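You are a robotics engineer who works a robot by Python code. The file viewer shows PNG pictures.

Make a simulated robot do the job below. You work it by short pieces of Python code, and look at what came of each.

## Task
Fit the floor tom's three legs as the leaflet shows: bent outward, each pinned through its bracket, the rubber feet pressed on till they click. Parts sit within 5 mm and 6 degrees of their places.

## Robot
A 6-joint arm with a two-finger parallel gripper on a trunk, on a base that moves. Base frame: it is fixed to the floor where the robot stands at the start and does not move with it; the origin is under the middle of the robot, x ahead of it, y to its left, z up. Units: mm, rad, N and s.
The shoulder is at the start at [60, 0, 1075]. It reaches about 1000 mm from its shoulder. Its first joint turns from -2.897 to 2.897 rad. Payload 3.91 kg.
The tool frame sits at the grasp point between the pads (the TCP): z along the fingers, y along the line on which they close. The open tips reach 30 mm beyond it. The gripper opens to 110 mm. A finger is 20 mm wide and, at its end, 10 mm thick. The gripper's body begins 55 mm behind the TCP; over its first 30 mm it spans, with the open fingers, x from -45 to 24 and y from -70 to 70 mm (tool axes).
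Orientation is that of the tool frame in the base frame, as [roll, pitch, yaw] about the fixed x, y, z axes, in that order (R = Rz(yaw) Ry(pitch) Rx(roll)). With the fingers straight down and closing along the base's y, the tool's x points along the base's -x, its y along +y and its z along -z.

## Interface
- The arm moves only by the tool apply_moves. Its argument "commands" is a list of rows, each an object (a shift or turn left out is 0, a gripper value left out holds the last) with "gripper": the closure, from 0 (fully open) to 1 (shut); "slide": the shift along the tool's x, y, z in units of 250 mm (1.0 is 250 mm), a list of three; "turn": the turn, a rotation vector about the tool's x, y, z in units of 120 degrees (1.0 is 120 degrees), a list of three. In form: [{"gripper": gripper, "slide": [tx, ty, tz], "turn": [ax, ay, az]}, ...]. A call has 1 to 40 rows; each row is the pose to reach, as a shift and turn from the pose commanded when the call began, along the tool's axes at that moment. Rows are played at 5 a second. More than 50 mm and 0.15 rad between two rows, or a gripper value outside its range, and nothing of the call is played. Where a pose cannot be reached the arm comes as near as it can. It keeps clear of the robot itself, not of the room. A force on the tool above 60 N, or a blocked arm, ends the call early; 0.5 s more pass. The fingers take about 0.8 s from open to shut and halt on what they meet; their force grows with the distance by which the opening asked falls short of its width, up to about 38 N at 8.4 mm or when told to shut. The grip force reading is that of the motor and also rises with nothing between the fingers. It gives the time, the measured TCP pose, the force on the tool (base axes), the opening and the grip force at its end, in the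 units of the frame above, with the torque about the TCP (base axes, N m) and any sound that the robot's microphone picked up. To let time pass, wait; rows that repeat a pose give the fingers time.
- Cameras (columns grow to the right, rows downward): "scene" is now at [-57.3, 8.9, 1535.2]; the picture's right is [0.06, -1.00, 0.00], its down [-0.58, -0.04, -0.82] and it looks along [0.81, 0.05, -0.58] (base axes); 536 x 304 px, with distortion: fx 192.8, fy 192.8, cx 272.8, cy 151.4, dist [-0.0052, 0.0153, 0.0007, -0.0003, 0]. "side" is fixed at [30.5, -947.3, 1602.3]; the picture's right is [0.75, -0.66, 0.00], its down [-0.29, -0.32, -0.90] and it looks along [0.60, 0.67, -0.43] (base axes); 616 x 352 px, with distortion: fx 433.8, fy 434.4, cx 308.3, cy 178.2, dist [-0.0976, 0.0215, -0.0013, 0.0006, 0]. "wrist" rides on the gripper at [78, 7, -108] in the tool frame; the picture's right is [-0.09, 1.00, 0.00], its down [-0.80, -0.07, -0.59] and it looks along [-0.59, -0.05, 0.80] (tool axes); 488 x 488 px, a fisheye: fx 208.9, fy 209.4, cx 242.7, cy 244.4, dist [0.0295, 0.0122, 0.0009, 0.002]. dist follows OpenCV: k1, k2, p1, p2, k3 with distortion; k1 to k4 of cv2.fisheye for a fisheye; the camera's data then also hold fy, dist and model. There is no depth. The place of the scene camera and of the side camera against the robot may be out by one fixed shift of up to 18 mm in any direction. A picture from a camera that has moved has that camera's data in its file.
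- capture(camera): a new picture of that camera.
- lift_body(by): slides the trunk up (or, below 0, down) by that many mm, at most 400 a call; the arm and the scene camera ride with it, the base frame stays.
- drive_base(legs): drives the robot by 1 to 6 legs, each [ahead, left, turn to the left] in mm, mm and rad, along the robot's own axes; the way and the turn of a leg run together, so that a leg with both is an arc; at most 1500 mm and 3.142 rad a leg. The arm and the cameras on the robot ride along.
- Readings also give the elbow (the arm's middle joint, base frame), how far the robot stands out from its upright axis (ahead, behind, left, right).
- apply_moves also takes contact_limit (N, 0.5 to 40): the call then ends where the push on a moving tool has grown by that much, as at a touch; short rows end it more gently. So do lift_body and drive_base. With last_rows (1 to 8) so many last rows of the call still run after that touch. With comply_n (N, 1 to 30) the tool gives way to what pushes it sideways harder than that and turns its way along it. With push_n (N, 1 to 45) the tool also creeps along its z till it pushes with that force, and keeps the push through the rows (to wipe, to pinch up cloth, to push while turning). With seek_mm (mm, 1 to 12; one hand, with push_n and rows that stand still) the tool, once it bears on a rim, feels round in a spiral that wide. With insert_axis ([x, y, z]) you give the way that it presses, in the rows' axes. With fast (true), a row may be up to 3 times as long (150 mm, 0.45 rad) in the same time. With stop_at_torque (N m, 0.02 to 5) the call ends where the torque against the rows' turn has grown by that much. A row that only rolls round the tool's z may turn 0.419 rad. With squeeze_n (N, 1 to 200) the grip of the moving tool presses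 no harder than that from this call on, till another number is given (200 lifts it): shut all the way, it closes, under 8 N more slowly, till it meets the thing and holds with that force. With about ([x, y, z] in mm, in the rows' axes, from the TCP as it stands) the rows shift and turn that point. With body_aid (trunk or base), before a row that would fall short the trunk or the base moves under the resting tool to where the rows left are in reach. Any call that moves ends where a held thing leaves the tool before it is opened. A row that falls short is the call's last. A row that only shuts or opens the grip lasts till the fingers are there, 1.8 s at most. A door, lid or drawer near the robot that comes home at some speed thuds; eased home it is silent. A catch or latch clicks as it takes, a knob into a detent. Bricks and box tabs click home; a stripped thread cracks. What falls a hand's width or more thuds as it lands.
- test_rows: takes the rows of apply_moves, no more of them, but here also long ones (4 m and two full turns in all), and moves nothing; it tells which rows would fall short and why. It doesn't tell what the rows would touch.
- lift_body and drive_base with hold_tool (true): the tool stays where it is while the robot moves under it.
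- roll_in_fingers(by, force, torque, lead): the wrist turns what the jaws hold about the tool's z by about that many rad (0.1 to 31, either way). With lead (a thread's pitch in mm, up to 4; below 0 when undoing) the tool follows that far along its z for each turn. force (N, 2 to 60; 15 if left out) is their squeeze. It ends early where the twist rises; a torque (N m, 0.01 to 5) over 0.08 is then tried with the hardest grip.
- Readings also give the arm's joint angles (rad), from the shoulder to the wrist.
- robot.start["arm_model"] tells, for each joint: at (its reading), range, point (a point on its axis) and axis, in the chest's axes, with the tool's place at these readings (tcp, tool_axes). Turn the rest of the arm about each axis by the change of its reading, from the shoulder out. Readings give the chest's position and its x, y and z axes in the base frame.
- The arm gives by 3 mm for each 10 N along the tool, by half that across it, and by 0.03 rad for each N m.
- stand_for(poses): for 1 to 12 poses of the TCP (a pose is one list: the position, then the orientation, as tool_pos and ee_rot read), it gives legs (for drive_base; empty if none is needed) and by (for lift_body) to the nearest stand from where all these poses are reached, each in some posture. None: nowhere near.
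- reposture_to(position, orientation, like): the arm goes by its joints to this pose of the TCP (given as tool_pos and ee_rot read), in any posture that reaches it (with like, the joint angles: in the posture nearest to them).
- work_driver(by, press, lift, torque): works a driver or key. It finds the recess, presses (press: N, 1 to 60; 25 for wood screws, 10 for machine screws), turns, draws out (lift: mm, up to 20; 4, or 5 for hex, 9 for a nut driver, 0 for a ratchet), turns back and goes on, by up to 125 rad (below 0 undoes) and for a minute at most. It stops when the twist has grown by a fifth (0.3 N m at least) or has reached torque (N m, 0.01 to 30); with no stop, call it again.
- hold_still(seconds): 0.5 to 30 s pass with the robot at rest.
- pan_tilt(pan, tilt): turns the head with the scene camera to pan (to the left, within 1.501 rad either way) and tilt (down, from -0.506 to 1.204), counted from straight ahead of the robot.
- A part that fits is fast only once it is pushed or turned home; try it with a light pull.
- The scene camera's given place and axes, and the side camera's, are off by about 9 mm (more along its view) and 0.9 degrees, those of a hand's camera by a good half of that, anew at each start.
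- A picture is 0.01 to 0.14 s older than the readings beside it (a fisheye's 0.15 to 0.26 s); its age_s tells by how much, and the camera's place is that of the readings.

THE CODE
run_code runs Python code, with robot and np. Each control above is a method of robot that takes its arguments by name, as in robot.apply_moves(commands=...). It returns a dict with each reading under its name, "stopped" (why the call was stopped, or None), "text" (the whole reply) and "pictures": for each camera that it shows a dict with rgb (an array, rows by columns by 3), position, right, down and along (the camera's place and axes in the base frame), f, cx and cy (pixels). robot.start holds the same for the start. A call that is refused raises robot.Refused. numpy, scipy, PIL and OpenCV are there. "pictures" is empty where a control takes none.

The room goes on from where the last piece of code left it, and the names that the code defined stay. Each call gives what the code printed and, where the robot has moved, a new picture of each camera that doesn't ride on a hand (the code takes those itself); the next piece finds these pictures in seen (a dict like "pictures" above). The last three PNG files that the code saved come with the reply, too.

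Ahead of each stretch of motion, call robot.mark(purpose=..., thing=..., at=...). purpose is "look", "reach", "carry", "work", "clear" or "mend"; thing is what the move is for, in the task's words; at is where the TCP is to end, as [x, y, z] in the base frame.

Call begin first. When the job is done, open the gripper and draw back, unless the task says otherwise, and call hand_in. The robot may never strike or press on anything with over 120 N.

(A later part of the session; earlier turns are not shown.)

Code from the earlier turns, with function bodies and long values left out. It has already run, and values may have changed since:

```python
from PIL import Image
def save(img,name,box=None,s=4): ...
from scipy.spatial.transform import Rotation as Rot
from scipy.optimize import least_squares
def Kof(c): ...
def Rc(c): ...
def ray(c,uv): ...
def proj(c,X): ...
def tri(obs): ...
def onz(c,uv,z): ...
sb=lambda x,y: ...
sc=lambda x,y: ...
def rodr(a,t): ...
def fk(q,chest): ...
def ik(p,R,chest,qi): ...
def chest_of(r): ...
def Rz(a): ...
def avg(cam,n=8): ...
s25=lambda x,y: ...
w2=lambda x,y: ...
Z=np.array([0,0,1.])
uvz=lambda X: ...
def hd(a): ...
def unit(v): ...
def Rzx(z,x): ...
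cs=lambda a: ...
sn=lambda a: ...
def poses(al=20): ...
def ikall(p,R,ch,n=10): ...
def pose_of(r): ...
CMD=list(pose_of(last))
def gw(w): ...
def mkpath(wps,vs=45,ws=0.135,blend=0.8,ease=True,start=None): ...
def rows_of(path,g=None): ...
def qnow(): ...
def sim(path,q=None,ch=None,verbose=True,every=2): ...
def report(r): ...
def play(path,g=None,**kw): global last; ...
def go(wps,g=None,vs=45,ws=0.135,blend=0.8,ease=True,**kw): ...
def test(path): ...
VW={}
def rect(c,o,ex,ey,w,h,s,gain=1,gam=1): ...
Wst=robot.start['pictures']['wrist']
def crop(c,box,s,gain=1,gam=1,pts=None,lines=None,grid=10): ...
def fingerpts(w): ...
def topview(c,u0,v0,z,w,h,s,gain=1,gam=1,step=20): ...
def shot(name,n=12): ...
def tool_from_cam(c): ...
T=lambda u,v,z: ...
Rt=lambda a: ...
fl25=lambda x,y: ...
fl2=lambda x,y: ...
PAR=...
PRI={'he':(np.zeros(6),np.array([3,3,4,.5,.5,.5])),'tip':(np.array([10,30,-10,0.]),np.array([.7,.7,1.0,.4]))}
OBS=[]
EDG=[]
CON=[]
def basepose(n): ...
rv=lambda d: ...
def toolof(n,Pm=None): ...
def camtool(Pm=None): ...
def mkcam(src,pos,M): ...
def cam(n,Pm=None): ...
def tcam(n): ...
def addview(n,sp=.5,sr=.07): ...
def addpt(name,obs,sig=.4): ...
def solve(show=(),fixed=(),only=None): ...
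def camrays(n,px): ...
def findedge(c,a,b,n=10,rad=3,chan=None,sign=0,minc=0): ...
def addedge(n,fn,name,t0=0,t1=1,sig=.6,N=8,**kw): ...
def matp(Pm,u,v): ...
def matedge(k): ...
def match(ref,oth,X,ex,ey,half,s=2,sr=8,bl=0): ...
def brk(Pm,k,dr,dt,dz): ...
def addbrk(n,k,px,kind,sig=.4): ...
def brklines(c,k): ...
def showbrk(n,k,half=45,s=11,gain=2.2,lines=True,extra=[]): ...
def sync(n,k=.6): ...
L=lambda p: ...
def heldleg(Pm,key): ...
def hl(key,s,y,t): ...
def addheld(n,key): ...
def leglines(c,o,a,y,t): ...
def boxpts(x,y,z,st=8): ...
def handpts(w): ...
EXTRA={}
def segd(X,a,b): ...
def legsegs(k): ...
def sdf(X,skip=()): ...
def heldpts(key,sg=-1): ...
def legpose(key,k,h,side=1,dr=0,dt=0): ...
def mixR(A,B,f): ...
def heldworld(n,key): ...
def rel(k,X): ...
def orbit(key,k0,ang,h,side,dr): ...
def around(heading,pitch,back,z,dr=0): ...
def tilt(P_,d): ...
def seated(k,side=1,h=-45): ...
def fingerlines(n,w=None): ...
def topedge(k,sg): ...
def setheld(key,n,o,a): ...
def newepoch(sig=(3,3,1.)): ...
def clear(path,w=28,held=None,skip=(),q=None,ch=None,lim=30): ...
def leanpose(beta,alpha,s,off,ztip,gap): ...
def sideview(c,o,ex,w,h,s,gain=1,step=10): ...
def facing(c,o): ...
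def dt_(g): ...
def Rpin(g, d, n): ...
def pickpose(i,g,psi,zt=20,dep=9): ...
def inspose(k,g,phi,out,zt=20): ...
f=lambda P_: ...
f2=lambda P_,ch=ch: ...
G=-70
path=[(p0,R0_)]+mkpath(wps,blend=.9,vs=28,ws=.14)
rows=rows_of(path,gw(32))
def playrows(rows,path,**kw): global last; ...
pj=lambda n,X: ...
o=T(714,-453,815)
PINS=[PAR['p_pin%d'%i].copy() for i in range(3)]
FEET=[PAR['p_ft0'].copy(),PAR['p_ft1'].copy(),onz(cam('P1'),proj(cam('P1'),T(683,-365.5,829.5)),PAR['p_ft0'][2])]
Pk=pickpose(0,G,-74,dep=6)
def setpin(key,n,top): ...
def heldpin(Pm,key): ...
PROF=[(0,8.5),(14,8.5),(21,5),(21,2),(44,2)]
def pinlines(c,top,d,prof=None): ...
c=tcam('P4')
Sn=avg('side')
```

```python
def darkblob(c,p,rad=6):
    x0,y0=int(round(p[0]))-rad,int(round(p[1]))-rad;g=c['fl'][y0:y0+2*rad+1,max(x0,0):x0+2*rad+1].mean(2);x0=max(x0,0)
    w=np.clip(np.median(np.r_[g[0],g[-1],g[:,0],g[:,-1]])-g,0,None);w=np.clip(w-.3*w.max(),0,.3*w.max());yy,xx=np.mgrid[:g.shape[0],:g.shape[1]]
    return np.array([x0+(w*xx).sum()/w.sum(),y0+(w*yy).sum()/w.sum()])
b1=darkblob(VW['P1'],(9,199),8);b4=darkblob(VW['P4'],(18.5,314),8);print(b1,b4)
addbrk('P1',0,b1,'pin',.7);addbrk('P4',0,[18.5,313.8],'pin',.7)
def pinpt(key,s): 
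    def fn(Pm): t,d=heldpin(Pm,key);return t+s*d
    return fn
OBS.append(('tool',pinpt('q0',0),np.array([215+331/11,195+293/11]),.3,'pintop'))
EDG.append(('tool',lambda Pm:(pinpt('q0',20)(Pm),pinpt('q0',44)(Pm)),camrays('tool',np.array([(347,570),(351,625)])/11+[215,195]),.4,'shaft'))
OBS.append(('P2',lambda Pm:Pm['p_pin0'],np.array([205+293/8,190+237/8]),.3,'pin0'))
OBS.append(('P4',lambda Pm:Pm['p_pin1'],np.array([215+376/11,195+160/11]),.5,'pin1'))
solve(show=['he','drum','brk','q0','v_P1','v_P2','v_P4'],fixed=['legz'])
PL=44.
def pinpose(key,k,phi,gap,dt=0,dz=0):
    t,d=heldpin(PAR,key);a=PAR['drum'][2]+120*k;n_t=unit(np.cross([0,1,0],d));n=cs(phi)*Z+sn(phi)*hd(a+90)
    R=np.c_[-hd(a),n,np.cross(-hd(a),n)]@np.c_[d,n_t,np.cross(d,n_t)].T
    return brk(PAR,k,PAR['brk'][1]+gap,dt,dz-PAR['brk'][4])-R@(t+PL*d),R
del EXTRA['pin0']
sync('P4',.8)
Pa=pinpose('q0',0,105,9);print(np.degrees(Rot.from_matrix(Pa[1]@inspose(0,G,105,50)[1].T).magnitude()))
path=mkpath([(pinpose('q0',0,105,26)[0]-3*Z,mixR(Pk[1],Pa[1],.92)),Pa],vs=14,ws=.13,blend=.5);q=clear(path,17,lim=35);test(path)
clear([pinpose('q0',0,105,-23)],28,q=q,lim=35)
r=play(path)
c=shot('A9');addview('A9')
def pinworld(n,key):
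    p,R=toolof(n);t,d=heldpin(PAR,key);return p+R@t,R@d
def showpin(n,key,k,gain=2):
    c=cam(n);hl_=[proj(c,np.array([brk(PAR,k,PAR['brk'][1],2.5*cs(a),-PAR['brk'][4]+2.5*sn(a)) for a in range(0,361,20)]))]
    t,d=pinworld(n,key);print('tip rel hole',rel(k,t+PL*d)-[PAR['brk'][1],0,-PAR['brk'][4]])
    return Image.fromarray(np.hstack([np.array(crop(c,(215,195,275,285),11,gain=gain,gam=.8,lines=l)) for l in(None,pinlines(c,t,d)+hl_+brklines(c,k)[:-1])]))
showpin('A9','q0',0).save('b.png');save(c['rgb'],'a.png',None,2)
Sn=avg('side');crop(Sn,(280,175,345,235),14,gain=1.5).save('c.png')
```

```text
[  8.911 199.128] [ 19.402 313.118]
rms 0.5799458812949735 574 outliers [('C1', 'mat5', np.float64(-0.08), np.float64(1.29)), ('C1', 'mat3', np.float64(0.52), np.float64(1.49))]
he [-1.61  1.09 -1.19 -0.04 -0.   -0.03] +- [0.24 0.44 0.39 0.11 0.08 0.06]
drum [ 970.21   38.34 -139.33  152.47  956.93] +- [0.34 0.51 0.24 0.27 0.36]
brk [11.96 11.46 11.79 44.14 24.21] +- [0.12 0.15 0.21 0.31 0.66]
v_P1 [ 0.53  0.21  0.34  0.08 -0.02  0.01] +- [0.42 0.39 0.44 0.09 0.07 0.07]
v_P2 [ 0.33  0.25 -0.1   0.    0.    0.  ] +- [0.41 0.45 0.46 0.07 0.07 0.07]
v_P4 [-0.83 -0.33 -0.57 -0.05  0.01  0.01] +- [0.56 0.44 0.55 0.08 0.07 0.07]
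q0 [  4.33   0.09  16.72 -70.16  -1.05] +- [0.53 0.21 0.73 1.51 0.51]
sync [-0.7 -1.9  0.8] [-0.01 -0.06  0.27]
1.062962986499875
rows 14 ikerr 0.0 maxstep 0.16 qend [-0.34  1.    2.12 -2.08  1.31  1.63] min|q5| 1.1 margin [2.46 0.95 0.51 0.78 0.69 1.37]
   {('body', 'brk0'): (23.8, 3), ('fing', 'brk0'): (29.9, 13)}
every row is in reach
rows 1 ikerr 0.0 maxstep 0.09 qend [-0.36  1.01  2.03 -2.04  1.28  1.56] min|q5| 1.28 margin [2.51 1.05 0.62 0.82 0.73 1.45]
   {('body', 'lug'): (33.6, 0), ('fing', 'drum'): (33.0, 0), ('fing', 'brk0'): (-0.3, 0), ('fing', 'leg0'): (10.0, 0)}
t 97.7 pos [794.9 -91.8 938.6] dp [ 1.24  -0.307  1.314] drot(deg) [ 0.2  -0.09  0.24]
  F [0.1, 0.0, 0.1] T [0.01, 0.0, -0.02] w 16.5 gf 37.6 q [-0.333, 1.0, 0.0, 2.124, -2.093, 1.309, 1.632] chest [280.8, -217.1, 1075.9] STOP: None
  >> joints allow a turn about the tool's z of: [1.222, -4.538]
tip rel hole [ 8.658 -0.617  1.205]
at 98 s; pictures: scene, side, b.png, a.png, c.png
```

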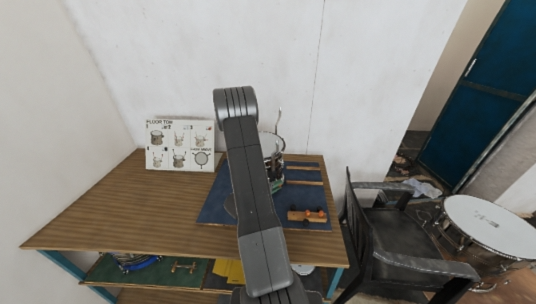

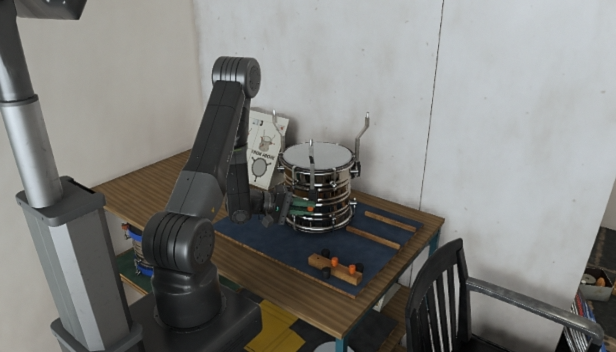

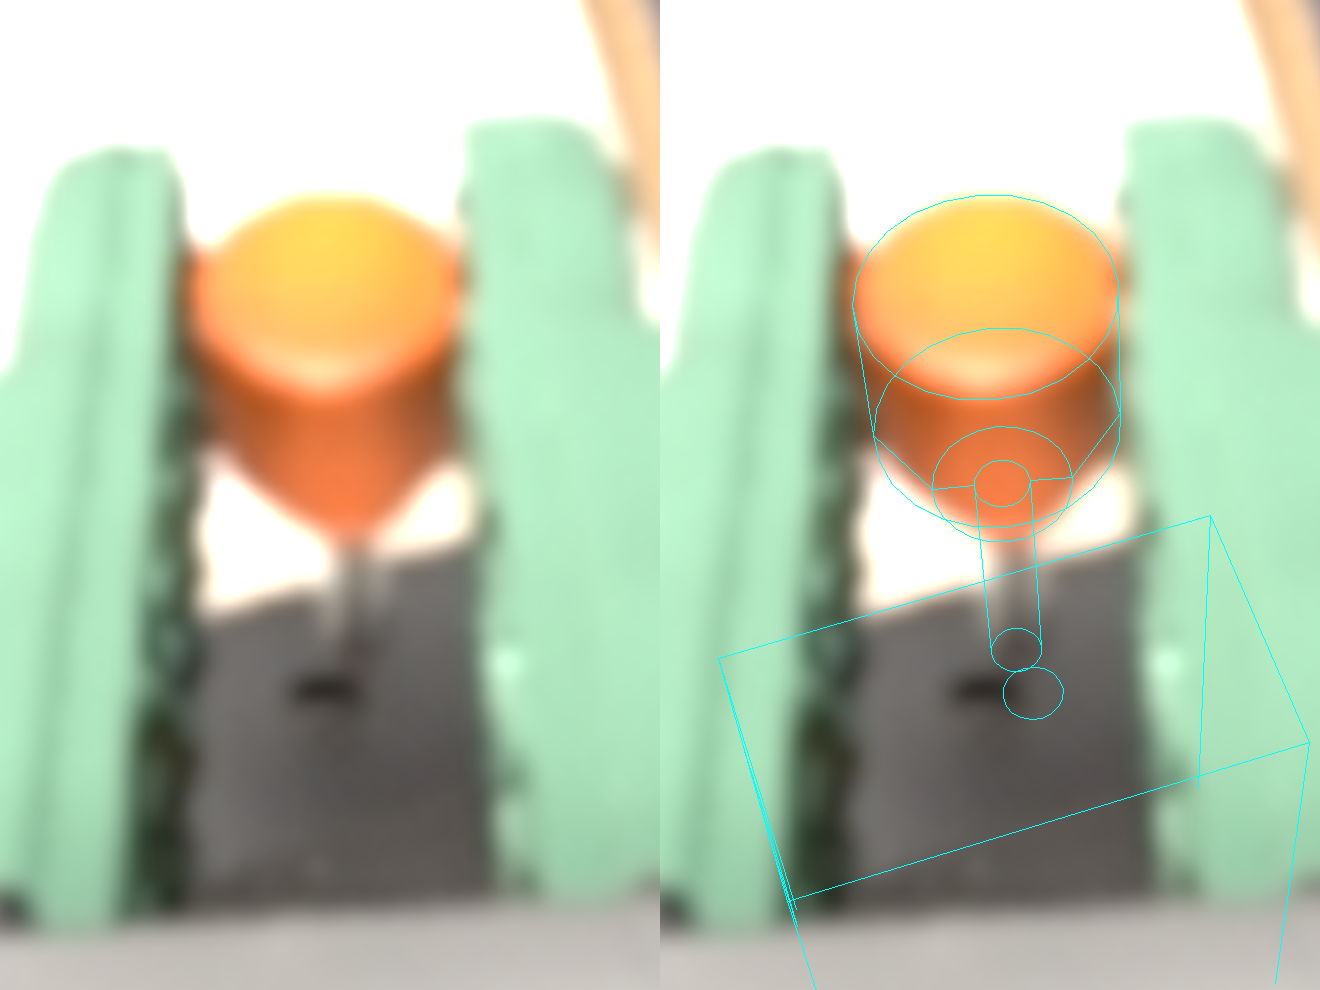

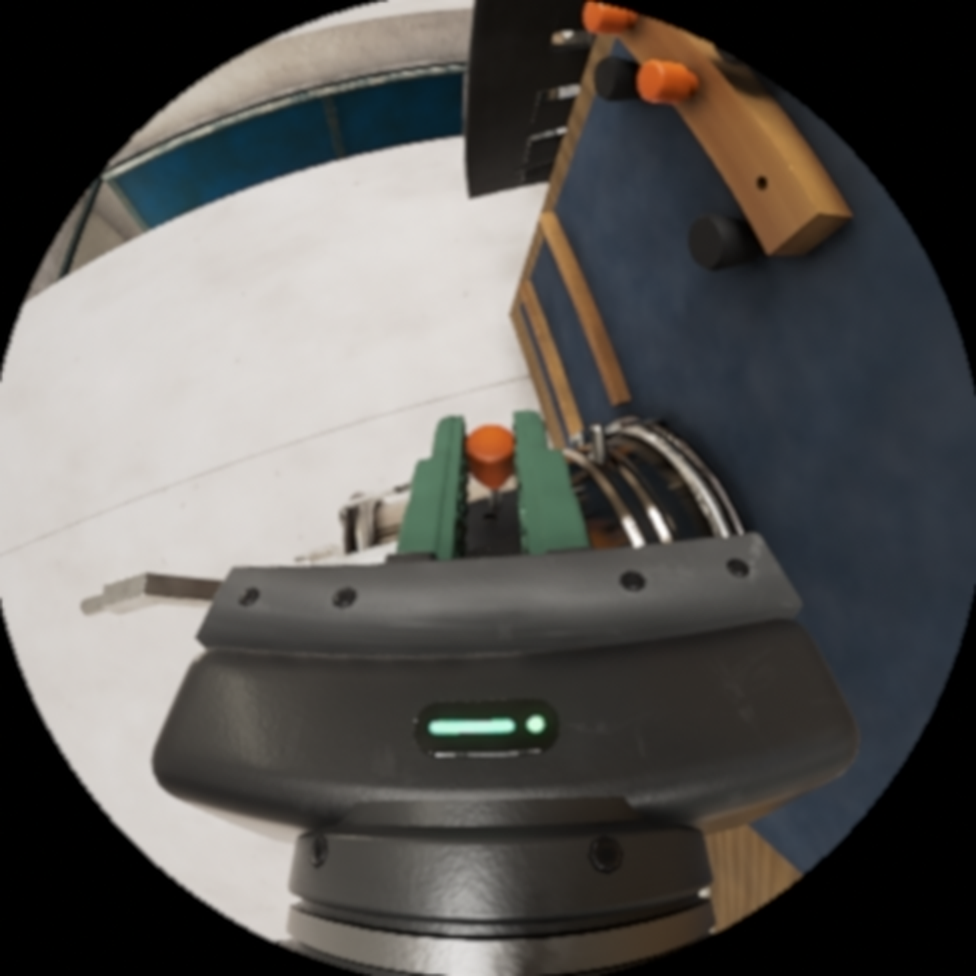

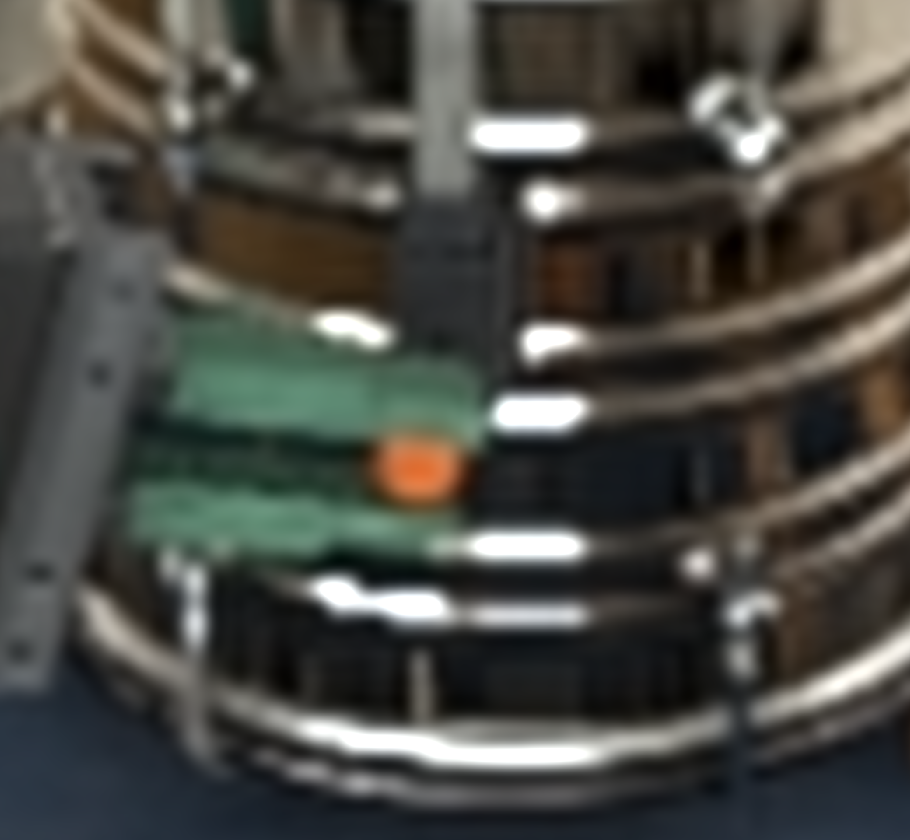

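```python
c=avg('wrist',60);VW['A9']['fl']=c['fl'];VW['A9']['rgb']=c['rgb']
def stretch(c,box,s,lo,hi,lines=None,pts=None):
    d=dict(c);d['fl']=(c['fl']-lo)*255/(hi-lo);return crop(d,box,s,lines=lines,pts=pts)
print(c['fl'][255:265,238:256].mean(2).round())
stretch(c,(228,232,268,280),20,10,70).save('a.png')
Image.fromarray(np.hstack([np.array(stretch(VW[n],b,8,10,100,lines=brklines(cam(n),0))) for n,b in(('P4',(0,265,75,375)),('P1',(0,160,75,270)))])).save('b.png')
Image.fromarray(np.hstack([np.array(showbrk('A1',0,half=30)),np.array(showbrk('C1',2,half=30))])).save('c.png')
print(proj(cam('A9'),np.array([PINS[1],FEET[0],PINS[0]-23*Z]))*2+.5)
```

```text
[[45. 45. 44. 43. 42. 40. 39. 37. 32. 29. 30. 33. 36. 39. 40. 40. 40. 39.]
 [45. 45. 44. 41. 37. 33. 31. 29. 27. 28. 31. 34. 36. 38. 39. 39. 39. 39.]
 [45. 44. 42. 37. 28. 21. 18. 17. 18. 22. 29. 34. 36. 37. 38. 38. 38. 38.]
 [45. 44. 41. 34. 24. 17. 15. 15. 16. 20. 27. 33. 36. 36. 37. 37. 37. 37.]
 [44. 43. 41. 35. 29. 26. 25. 24. 23. 23. 28. 33. 35. 36. 36. 36. 36. 36.]
 [43. 43. 41. 38. 35. 33. 31. 29. 28. 28. 30. 33. 35. 35. 35. 35. 35. 35.]
 [42. 42. 41. 39. 37. 34. 32. 30. 30. 30. 32. 34. 35. 35. 34. 34. 34. 34.]
 [42. 41. 40. 38. 36. 34. 31. 30. 29. 30. 32. 33. 34. 34. 34. 34. 33. 33.]
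 [41. 40. 39. 37. 35. 33. 31. 30. 30. 30. 31. 32. 33. 33. 33. 33. 32. 32.]
 [40. 40. 38. 36. 35. 33. 31. 30. 30. 30. 31. 32. 32. 32. 32. 32. 31. 31.]]
A1 0 box (np.int64(232), np.int64(83)) s 11
C1 2 box (np.int64(146), np.int64(80)) s 11
[[651.121  75.974]
 [709.817 237.7  ]
 [764.131 179.604]]
at 98 s; pictures: a.png, b.png, c.png
```

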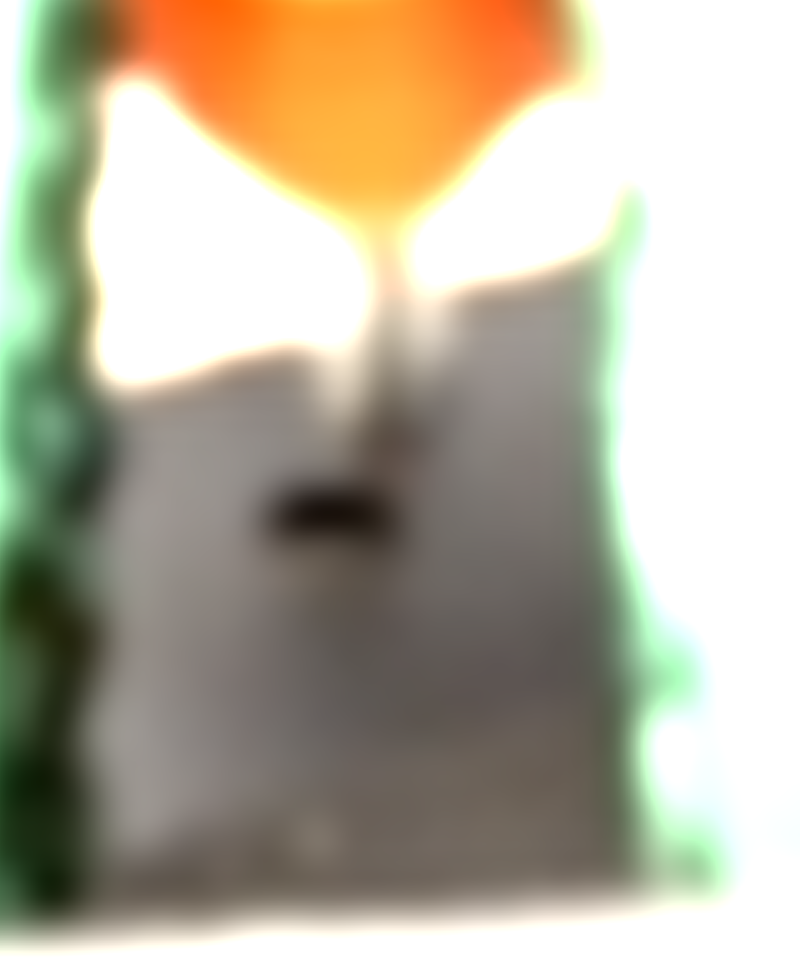

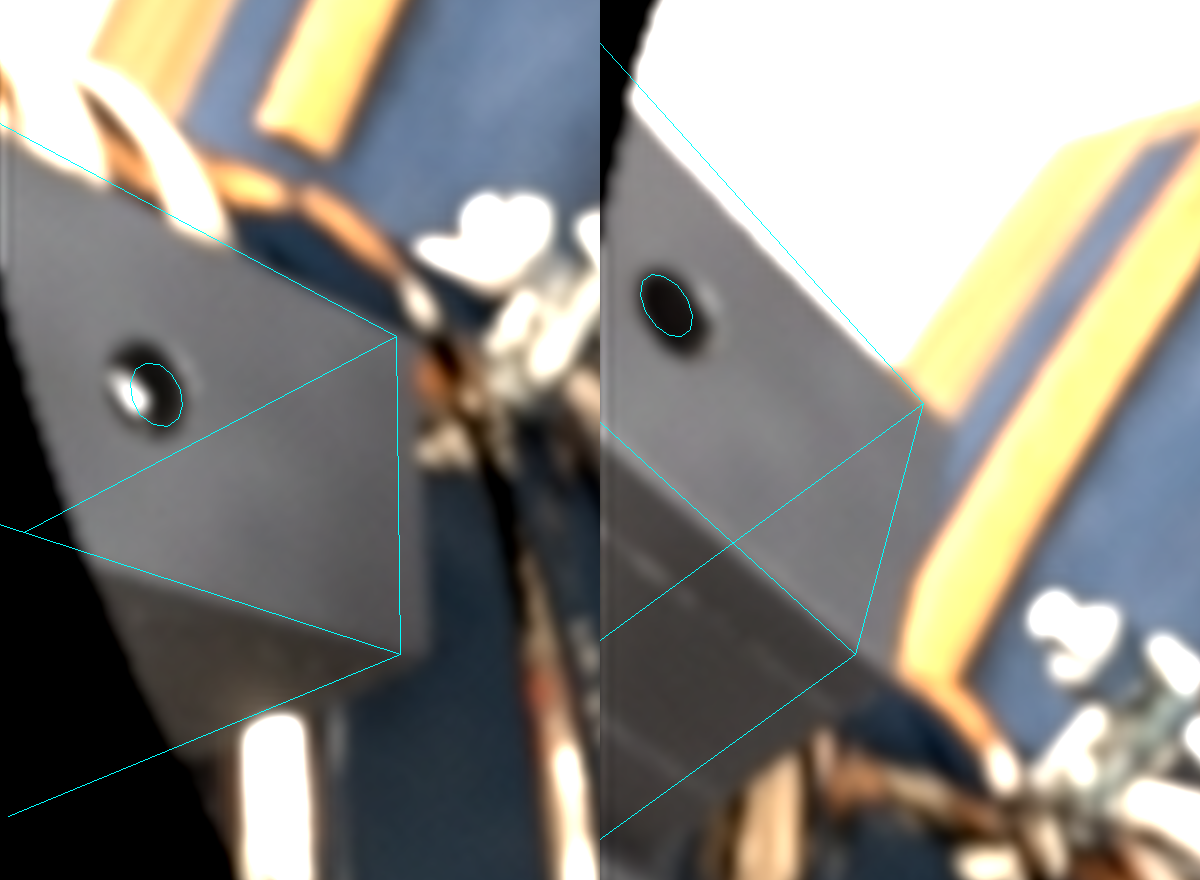

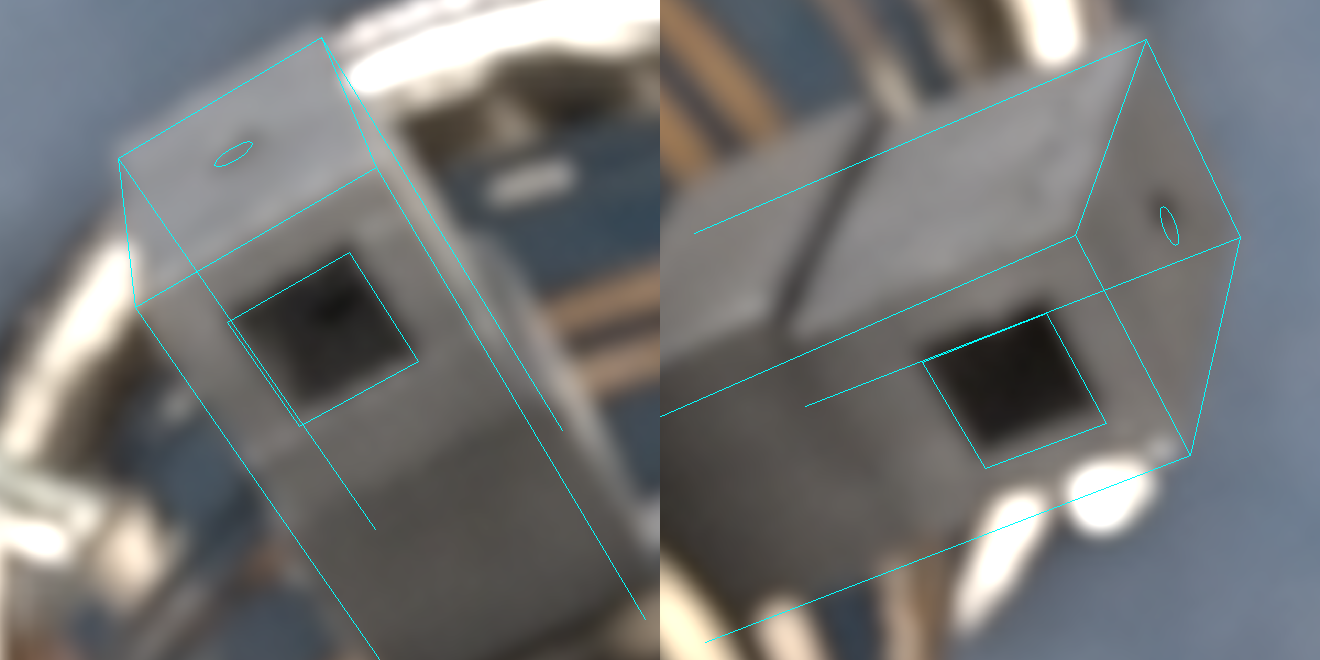

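```python
PAR['intr']=np.zeros(5);PRI['intr']=(np.zeros(5),np.array([.5,1,1,.5,.3]))
NOM=mkcam(Wst,np.zeros(3),np.eye(3))
def withintr(c,Pm):
    i=Pm['intr'];c['f']=Wst['f']*(1+i[0]/100);c['fy']=Wst['fy']*(1+i[0]/100);c['cx']=Wst['cx']+i[1];c['cy']=Wst['cy']+i[2];c['dist']=np.array(Wst['dist'])+np.r_[i[3:]/100,0,0];return c
def cam(n,Pm=None):
    Pm=Pm or PAR;t,M=camtool(Pm)
    if n=='tool': return withintr(mkcam(Wst,t,M),Pm)
    p,R=toolof(n,Pm);return withintr(mkcam(VW[n],p+R@t,R@M),Pm)
def tcam(n): return withintr(mkcam(VW[n],*camtool()),PAR)
EDG[:]=[(e[0],e[1],proj(NOM,e[2]),e[3],e[4]) for e in EDG]
def camrays(n,px): return np.array(px,float).reshape(-1,2)
def solve(show=(),fixed=('legz',),only=None,quiet=False):
    used=set(o[0] for o in OBS)|set(e[0] for e in EDG)
    keys=[k for k in PAR if k not in fixed and (only is None or k in only) and not(k.startswith('v_') and k[2:] not in used)];sz=np.cumsum([0]+[len(PAR[k]) for k in keys])
    def un(x):
        Pm=dict(PAR);Pm.update({k:x[sz[i]:sz[i+1]] for i,k in enumerate(keys)});return Pm
    byv={}
    for o in OBS: byv.setdefault(o[0],[]).append(o)
    def f(x,det=False):
        Pm=un(x);cc={n:cam(n,Pm) for n in used};res=[];D=[]
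        for n,os in byv.items():
            e=proj(cc[n],np.array([o[1](Pm) for o in os]))-np.array([o[2] for o in os]);res.append((e/np.array([o[3] for o in os])[:,None]).ravel())
            if det: D+=[(n,o[4],np.round(ee,1).tolist()) for o,ee in zip(os,e) if np.abs(ee).max()>2*o[3]]
        for n,fn,px,sig,name in EDG:
            c=cc[n];a,b=fn(Pm);nn=unit(np.cross(a-c['position'],b-c['position']))
            e=ray(c,px)@nn*209;res.append(e/sig)
            if det and abs(e.mean())>0.6: D.append((n,name,round(float(e.mean()),2)))
        for k,(m,s) in PRI.items(): res.append((Pm[k]-m)/s)
        for fn in CON: res.append(np.atleast_1d(fn(Pm)))
        return D if det else np.concatenate(res)
    r=least_squares(f,np.concatenate([PAR[k] for k in keys]),loss='soft_l1',f_scale=1.5,max_nfev=12,ftol=1e-4)
    PAR.update(un(r.x));sd=np.sqrt(np.diag(np.linalg.pinv(r.jac.T@r.jac)))
    print('cost',round(r.cost,1),len(r.fun),'outliers',f(r.x,True))
    for i,k in enumerate(keys):
        if k in show: print(k,PAR[k].round(2),'+-',sd[sz[i]:sz[i+1]].round(2))
def addview(n,sp=.8,sr=.15):
    PAR['v_'+n]=np.zeros(6);PRI['v_'+n]=(np.zeros(6),np.array([sp]*3+[sr]*3))
for k in PRI:
    if k.startswith('v_'):PRI[k]=(np.zeros(6),np.array([.8]*3+[.15]*3))
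addbrk('A9',0,[244.6,259.1],'pin',.3)
addbrk('P4',0,np.array([(432,662),(418,345)])/8+[0,265],'corner',.7)
def vedge(k,sg): return lambda Pm:(brk(Pm,k,Pm['brk'][1],sg*Pm['brk'][2],0),brk(Pm,k,Pm['brk'][1],sg*Pm['brk'][2],-44))
print(addedge('A9',vedge(0,1),'A9e',.37,.46,N=2,sig=.4),addedge('A9',vedge(0,1),'A9e',.72,.8,N=2,sig=.4))
OBS.append(('A9',lambda Pm:Pm['p_pin1'],np.array([326.2,39.8]),.7,'pin1'));OBS.append(('A9',lambda Pm:Pm['p_ft0'],np.array([352.8,120.3]),.7,'ft0'))
addpt('bh0',[('A9',darkblob(VW['A9'],(381,91),6)),('P4',darkblob(VW['P4'],(248,270),6))],.3)
solve(show=['he','intr','drum','brk','q0','v_P1','v_P4','v_A9','v_A8','v_A7','v_C1','p_bh0','p_pin0'])
showpin('A9','q0',0).save('b.png')
```

```text
[[237.78  248.871]
 [239.803 248.281]] [[253.315 244.443]
 [255.08  243.927]]
cost 73.5 603 outliers [('C1', 'pin2', [0.1, 1.0]), ('A9', 'pin1', [-1.7, -0.3])]
he [-1.83  0.52 -1.55 -0.43  0.13 -0.03] +- [0.32 0.6  0.67 0.21 0.19 0.08]
drum [ 969.97   37.93 -139.43  152.56  956.93] +- [0.49 0.6  0.26 0.35 0.43]
brk [11.96 11.53 11.91 44.12 21.79] +- [0.12 0.15 0.17 0.33 0.55]
v_C1 [-0.7   0.56  0.54  0.09  0.05  0.11] +- [0.62 0.6  0.67 0.12 0.13 0.13]
v_A7 [ 0.29  0.14 -0.1   0.01 -0.01  0.03] +- [0.62 0.65 0.56 0.14 0.14 0.15]
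v_A8 [-0.31 -0.53  0.76 -0.02  0.03 -0.02] +- [0.61 0.75 0.46 0.13 0.14 0.14]
v_P1 [ 0.63  0.49  1.59  0.48 -0.11  0.03] +- [0.54 0.53 0.69 0.24 0.17 0.14]
p_pin0 [ 769.29 -177.54  831.41] +- [0.54 0.84 1.18]
v_P4 [-0.52 -0.33  0.15 -0.05  0.02 -0.02] +- [0.58 0.49 0.58 0.14 0.15 0.14]
q0 [  4.36   0.08  16.73 -70.15  -1.03] +- [0.56 0.2  0.74 1.51 0.5 ]
v_A9 [-0.13  0.06 -1.29 -0.26  0.07  0.07] +- [0.68 0.5  0.59 0.19 0.16 0.15]
intr [ 0.16  0.18  0.64 -0.28 -0.05] +- [0.3  0.78 0.77 0.36 0.23]
p_bh0 [ 769.81 -178.02  807.46] +- [0.84 0.93 1.78]
tip rel hole [ 8.128 -0.63  -2.648]
at 98 s; pictures: b.png
```

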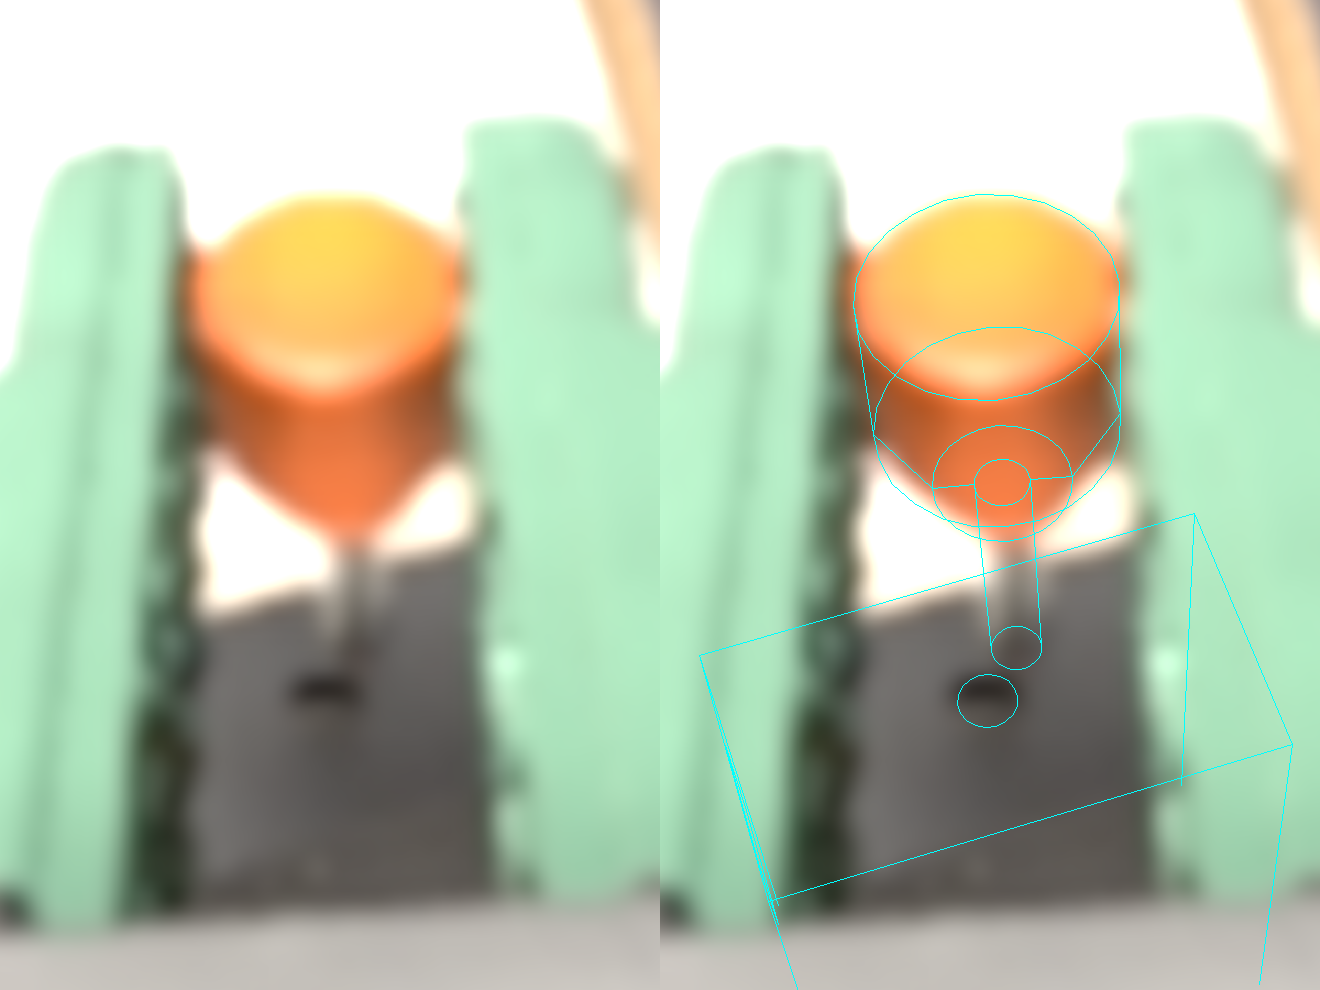

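```python
CMD[0],CMD[1]=toolof('A9')
r=play([pinpose('q0',0,105,5.5,dz=-.5),pinpose('q0',0,105,3)])
c=shot('A10',40);addview('A10')
showpin('A10','q0',0).save('b.png');stretch(c,(228,232,268,280),20,10,90).save('a.png')
```

```text
t 99.0 pos [797.  -88.1 940.4] dp [-0.638 -0.317  0.701] drot(deg) [ 0.14  0.08 -0.23]
  F [0.1, 0.0, 0.1] T [0.01, -0.01, -0.04] w 16.5 gf 38.6 q [-0.342, 0.995, 0.0, 2.108, -2.07, 1.3, 1.613] chest [280.8, -217.0, 1075.8] STOP: None
  >> joints allow a turn about the tool's z of: [1.396, -4.538]
tip rel hole [ 4.395 -0.093  1.231]
at 99 s; pictures: scene, side, b.png, a.png
```

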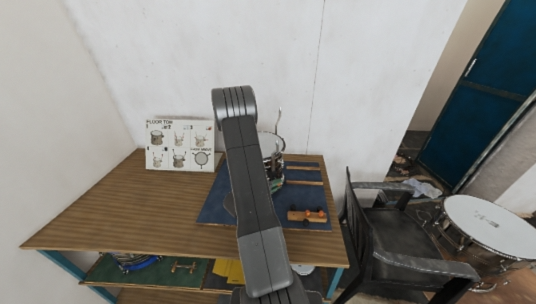

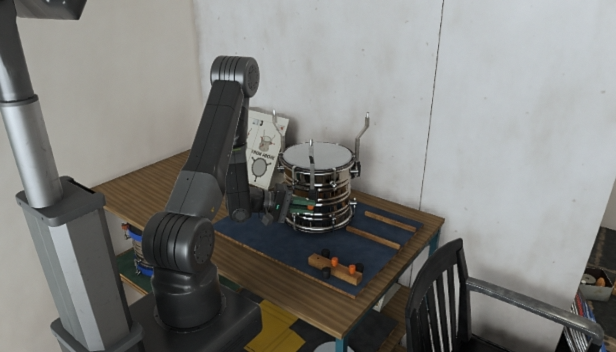

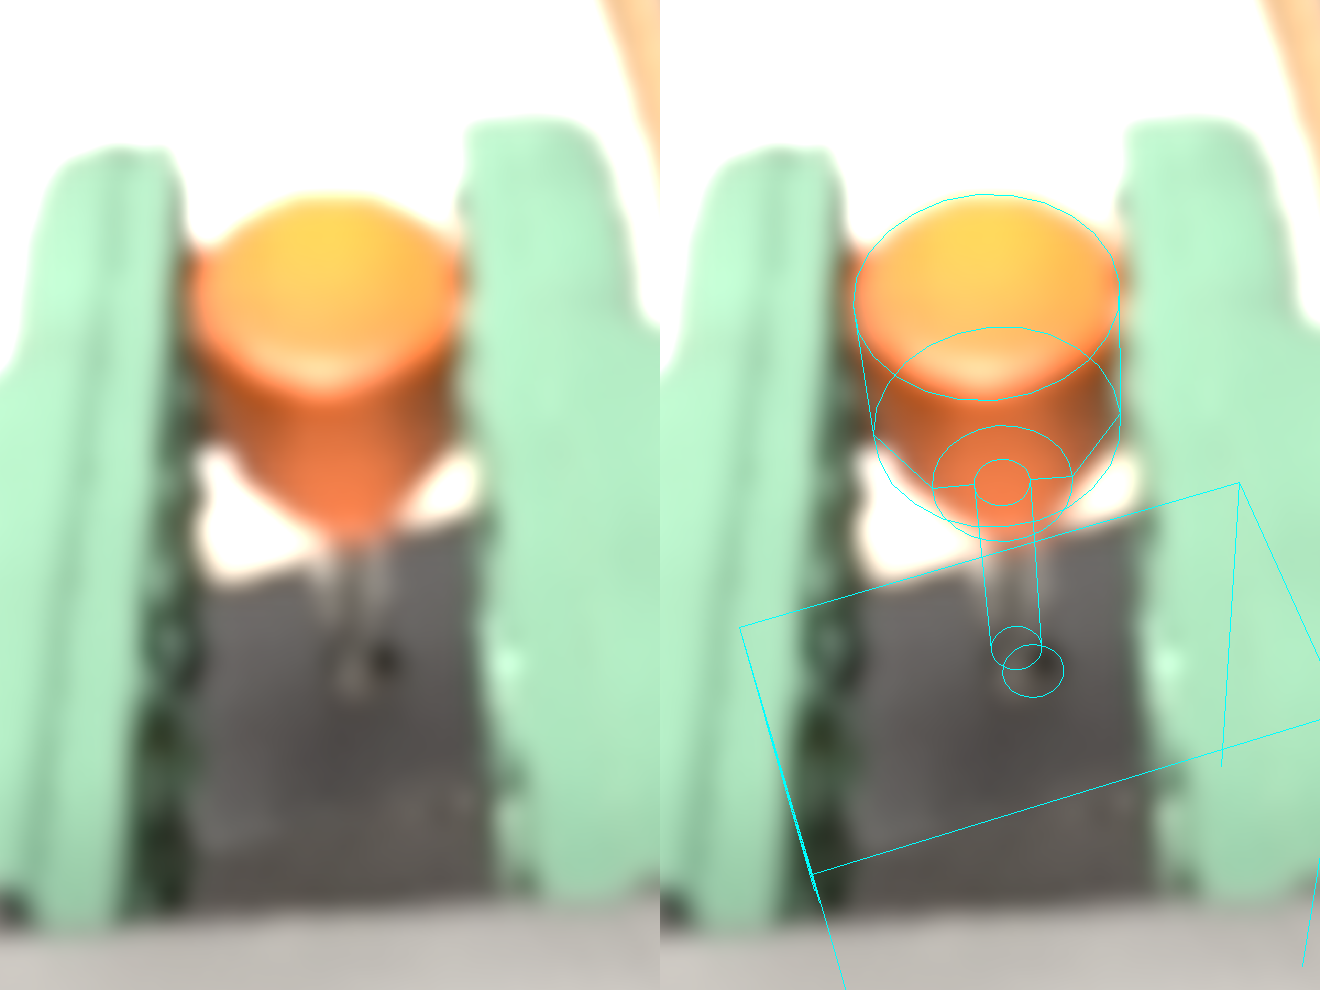

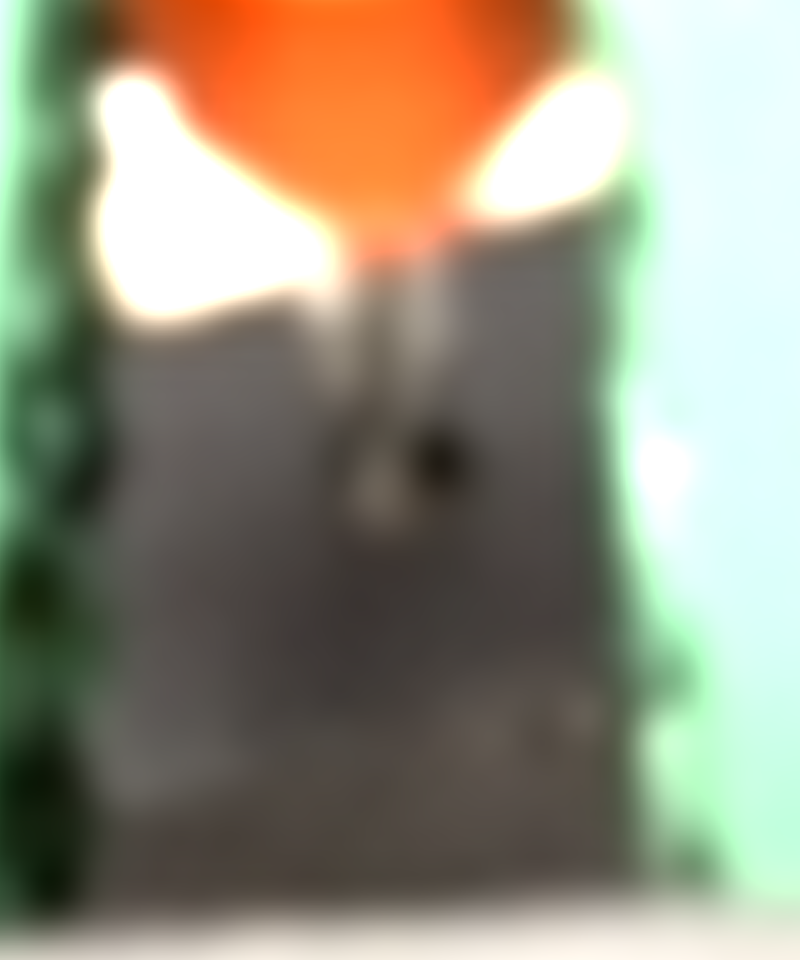

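```python
def pushpin(key,k,phi,gaps,dt=0,dz=0,**kw):
    r=play([pinpose(key,k,phi,g_,dt,dz) for g_ in gaps],**kw)
    a=PAR['drum'][2]+120*k;g_=(np.array(r['tool_pos'])-pinpose(key,k,phi,0,dt,dz)[0])@hd(a);F=np.array(r['wrist_force'])
    print('gap',round(g_,1),'F r,t,z',np.round([F@hd(a),F@hd(a+90),F[2]],1))
    if r['stopped']: CMD[0],CMD[1]=pinpose(key,k,phi,g_,dt,dz)
    return r,g_
robot.mark(purpose='work',thing='first pin, pushed through the near bracket',at=L(pinpose('q0',0,105,-20)[0]))
r,g_=pushpin('q0',0,105,[2,1,-.5,-2,-4,-6,-8,-10,-12,-14,-16,-18,-19.5,-21,-22.5,-24],dz=-.9,contact_limit=6)
c=shot('A11',30);addview('A11')
showpin('A11','q0',0).save('b.png')
```

```text
t 102.5 pos [816.9 -71.3 938.2] dp [-1.247 -1.079 -0.599] drot(deg) [ 0.06 -0.07 -0.19]
  F [-2.7, -0.6, 3.2] T [0.0, -0.08, 0.05] w 16.5 gf 37.9 q [-0.358, 1.004, 0.0, 2.037, -2.039, 1.272, 1.555] chest [280.4, -217.1, 1075.9] STOP: None
  >> joints allow a turn about the tool's z of: [1.396, -4.538]
gap -22.4 F r,t,z [ 2.4 -1.3  3.2]
tip rel hole [-21.645  -0.593  -0.74 ]
at 103 s; pictures: scene, side, b.png
```

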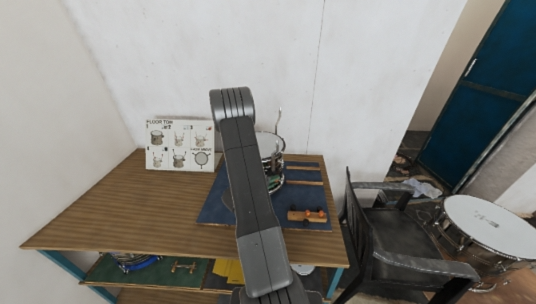

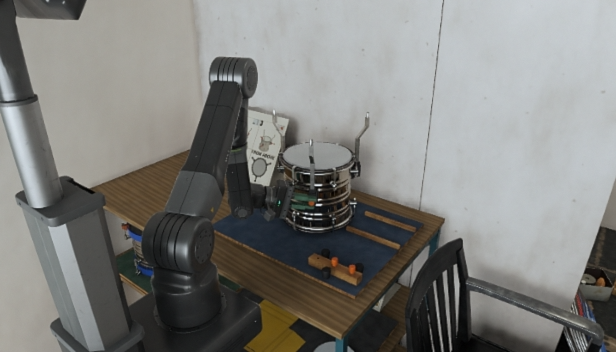

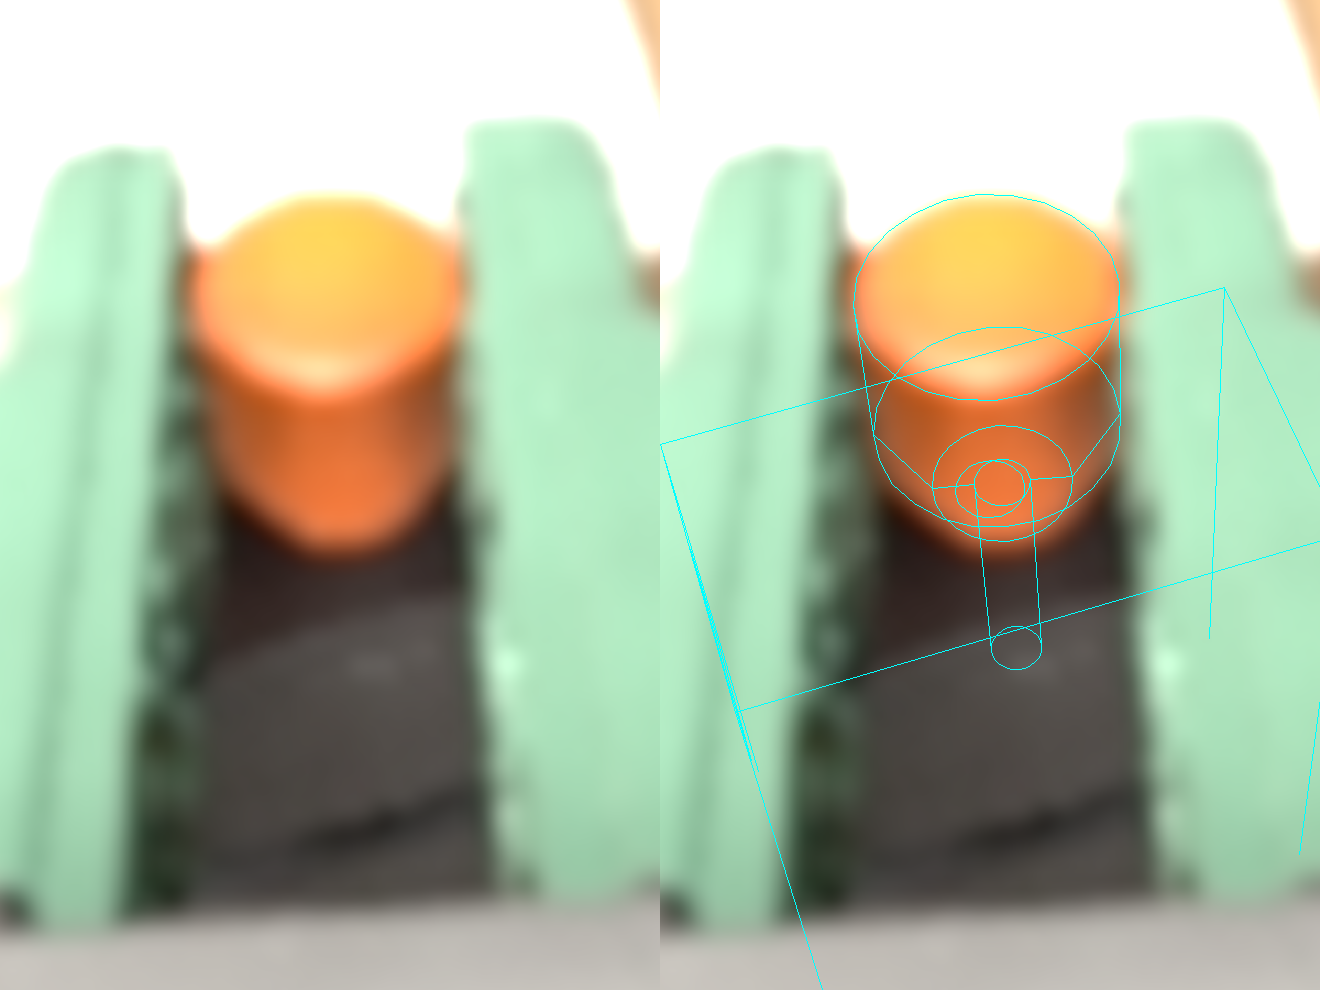

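```python
r,g_=pushpin('q0',0,105,[-24.6,-25.2,-25.8,-26.4,-27,-27.6,-28.2],dz=-.4,dt=.2,contact_limit=7)
c=shot('A12',30);addview('A12')
showpin('A12','q0',0).save('b.png')
Sn=avg('side');crop(Sn,(280,175,345,235),14,gain=1.5).save('c.png')
```

```text
t 104.0 pos [816.9 -71.4 938.5] dp [-4.567 -3.759 -0.799] drot(deg) [-0.08  0.15 -0.12]
  F [-2.6, -1.2, -0.1] T [-0.04, -0.06, 0.01] w 16.5 gf 37.8 q [-0.358, 1.002, 0.0, 2.037, -2.039, 1.269, 1.552] chest [280.5, -217.1, 1075.8] STOP: stopped in row 5: the force on the tool changed by as much as was asked; the commanded pose now lies on the row's line, as far along as the tool got
  >> joints allow a turn about the tool's z of: [1.396, -4.538]
  >> stopped in row 5: the force on the tool changed by as much as was asked; the commanded pose now lies on the row's line, as far along as the tool got
gap -22.3 F r,t,z [ 2.8 -0.8 -0.1]
tip rel hole [-22.36   -0.607  -0.883]
at 104 s; pictures: scene, side, b.png, c.png
```

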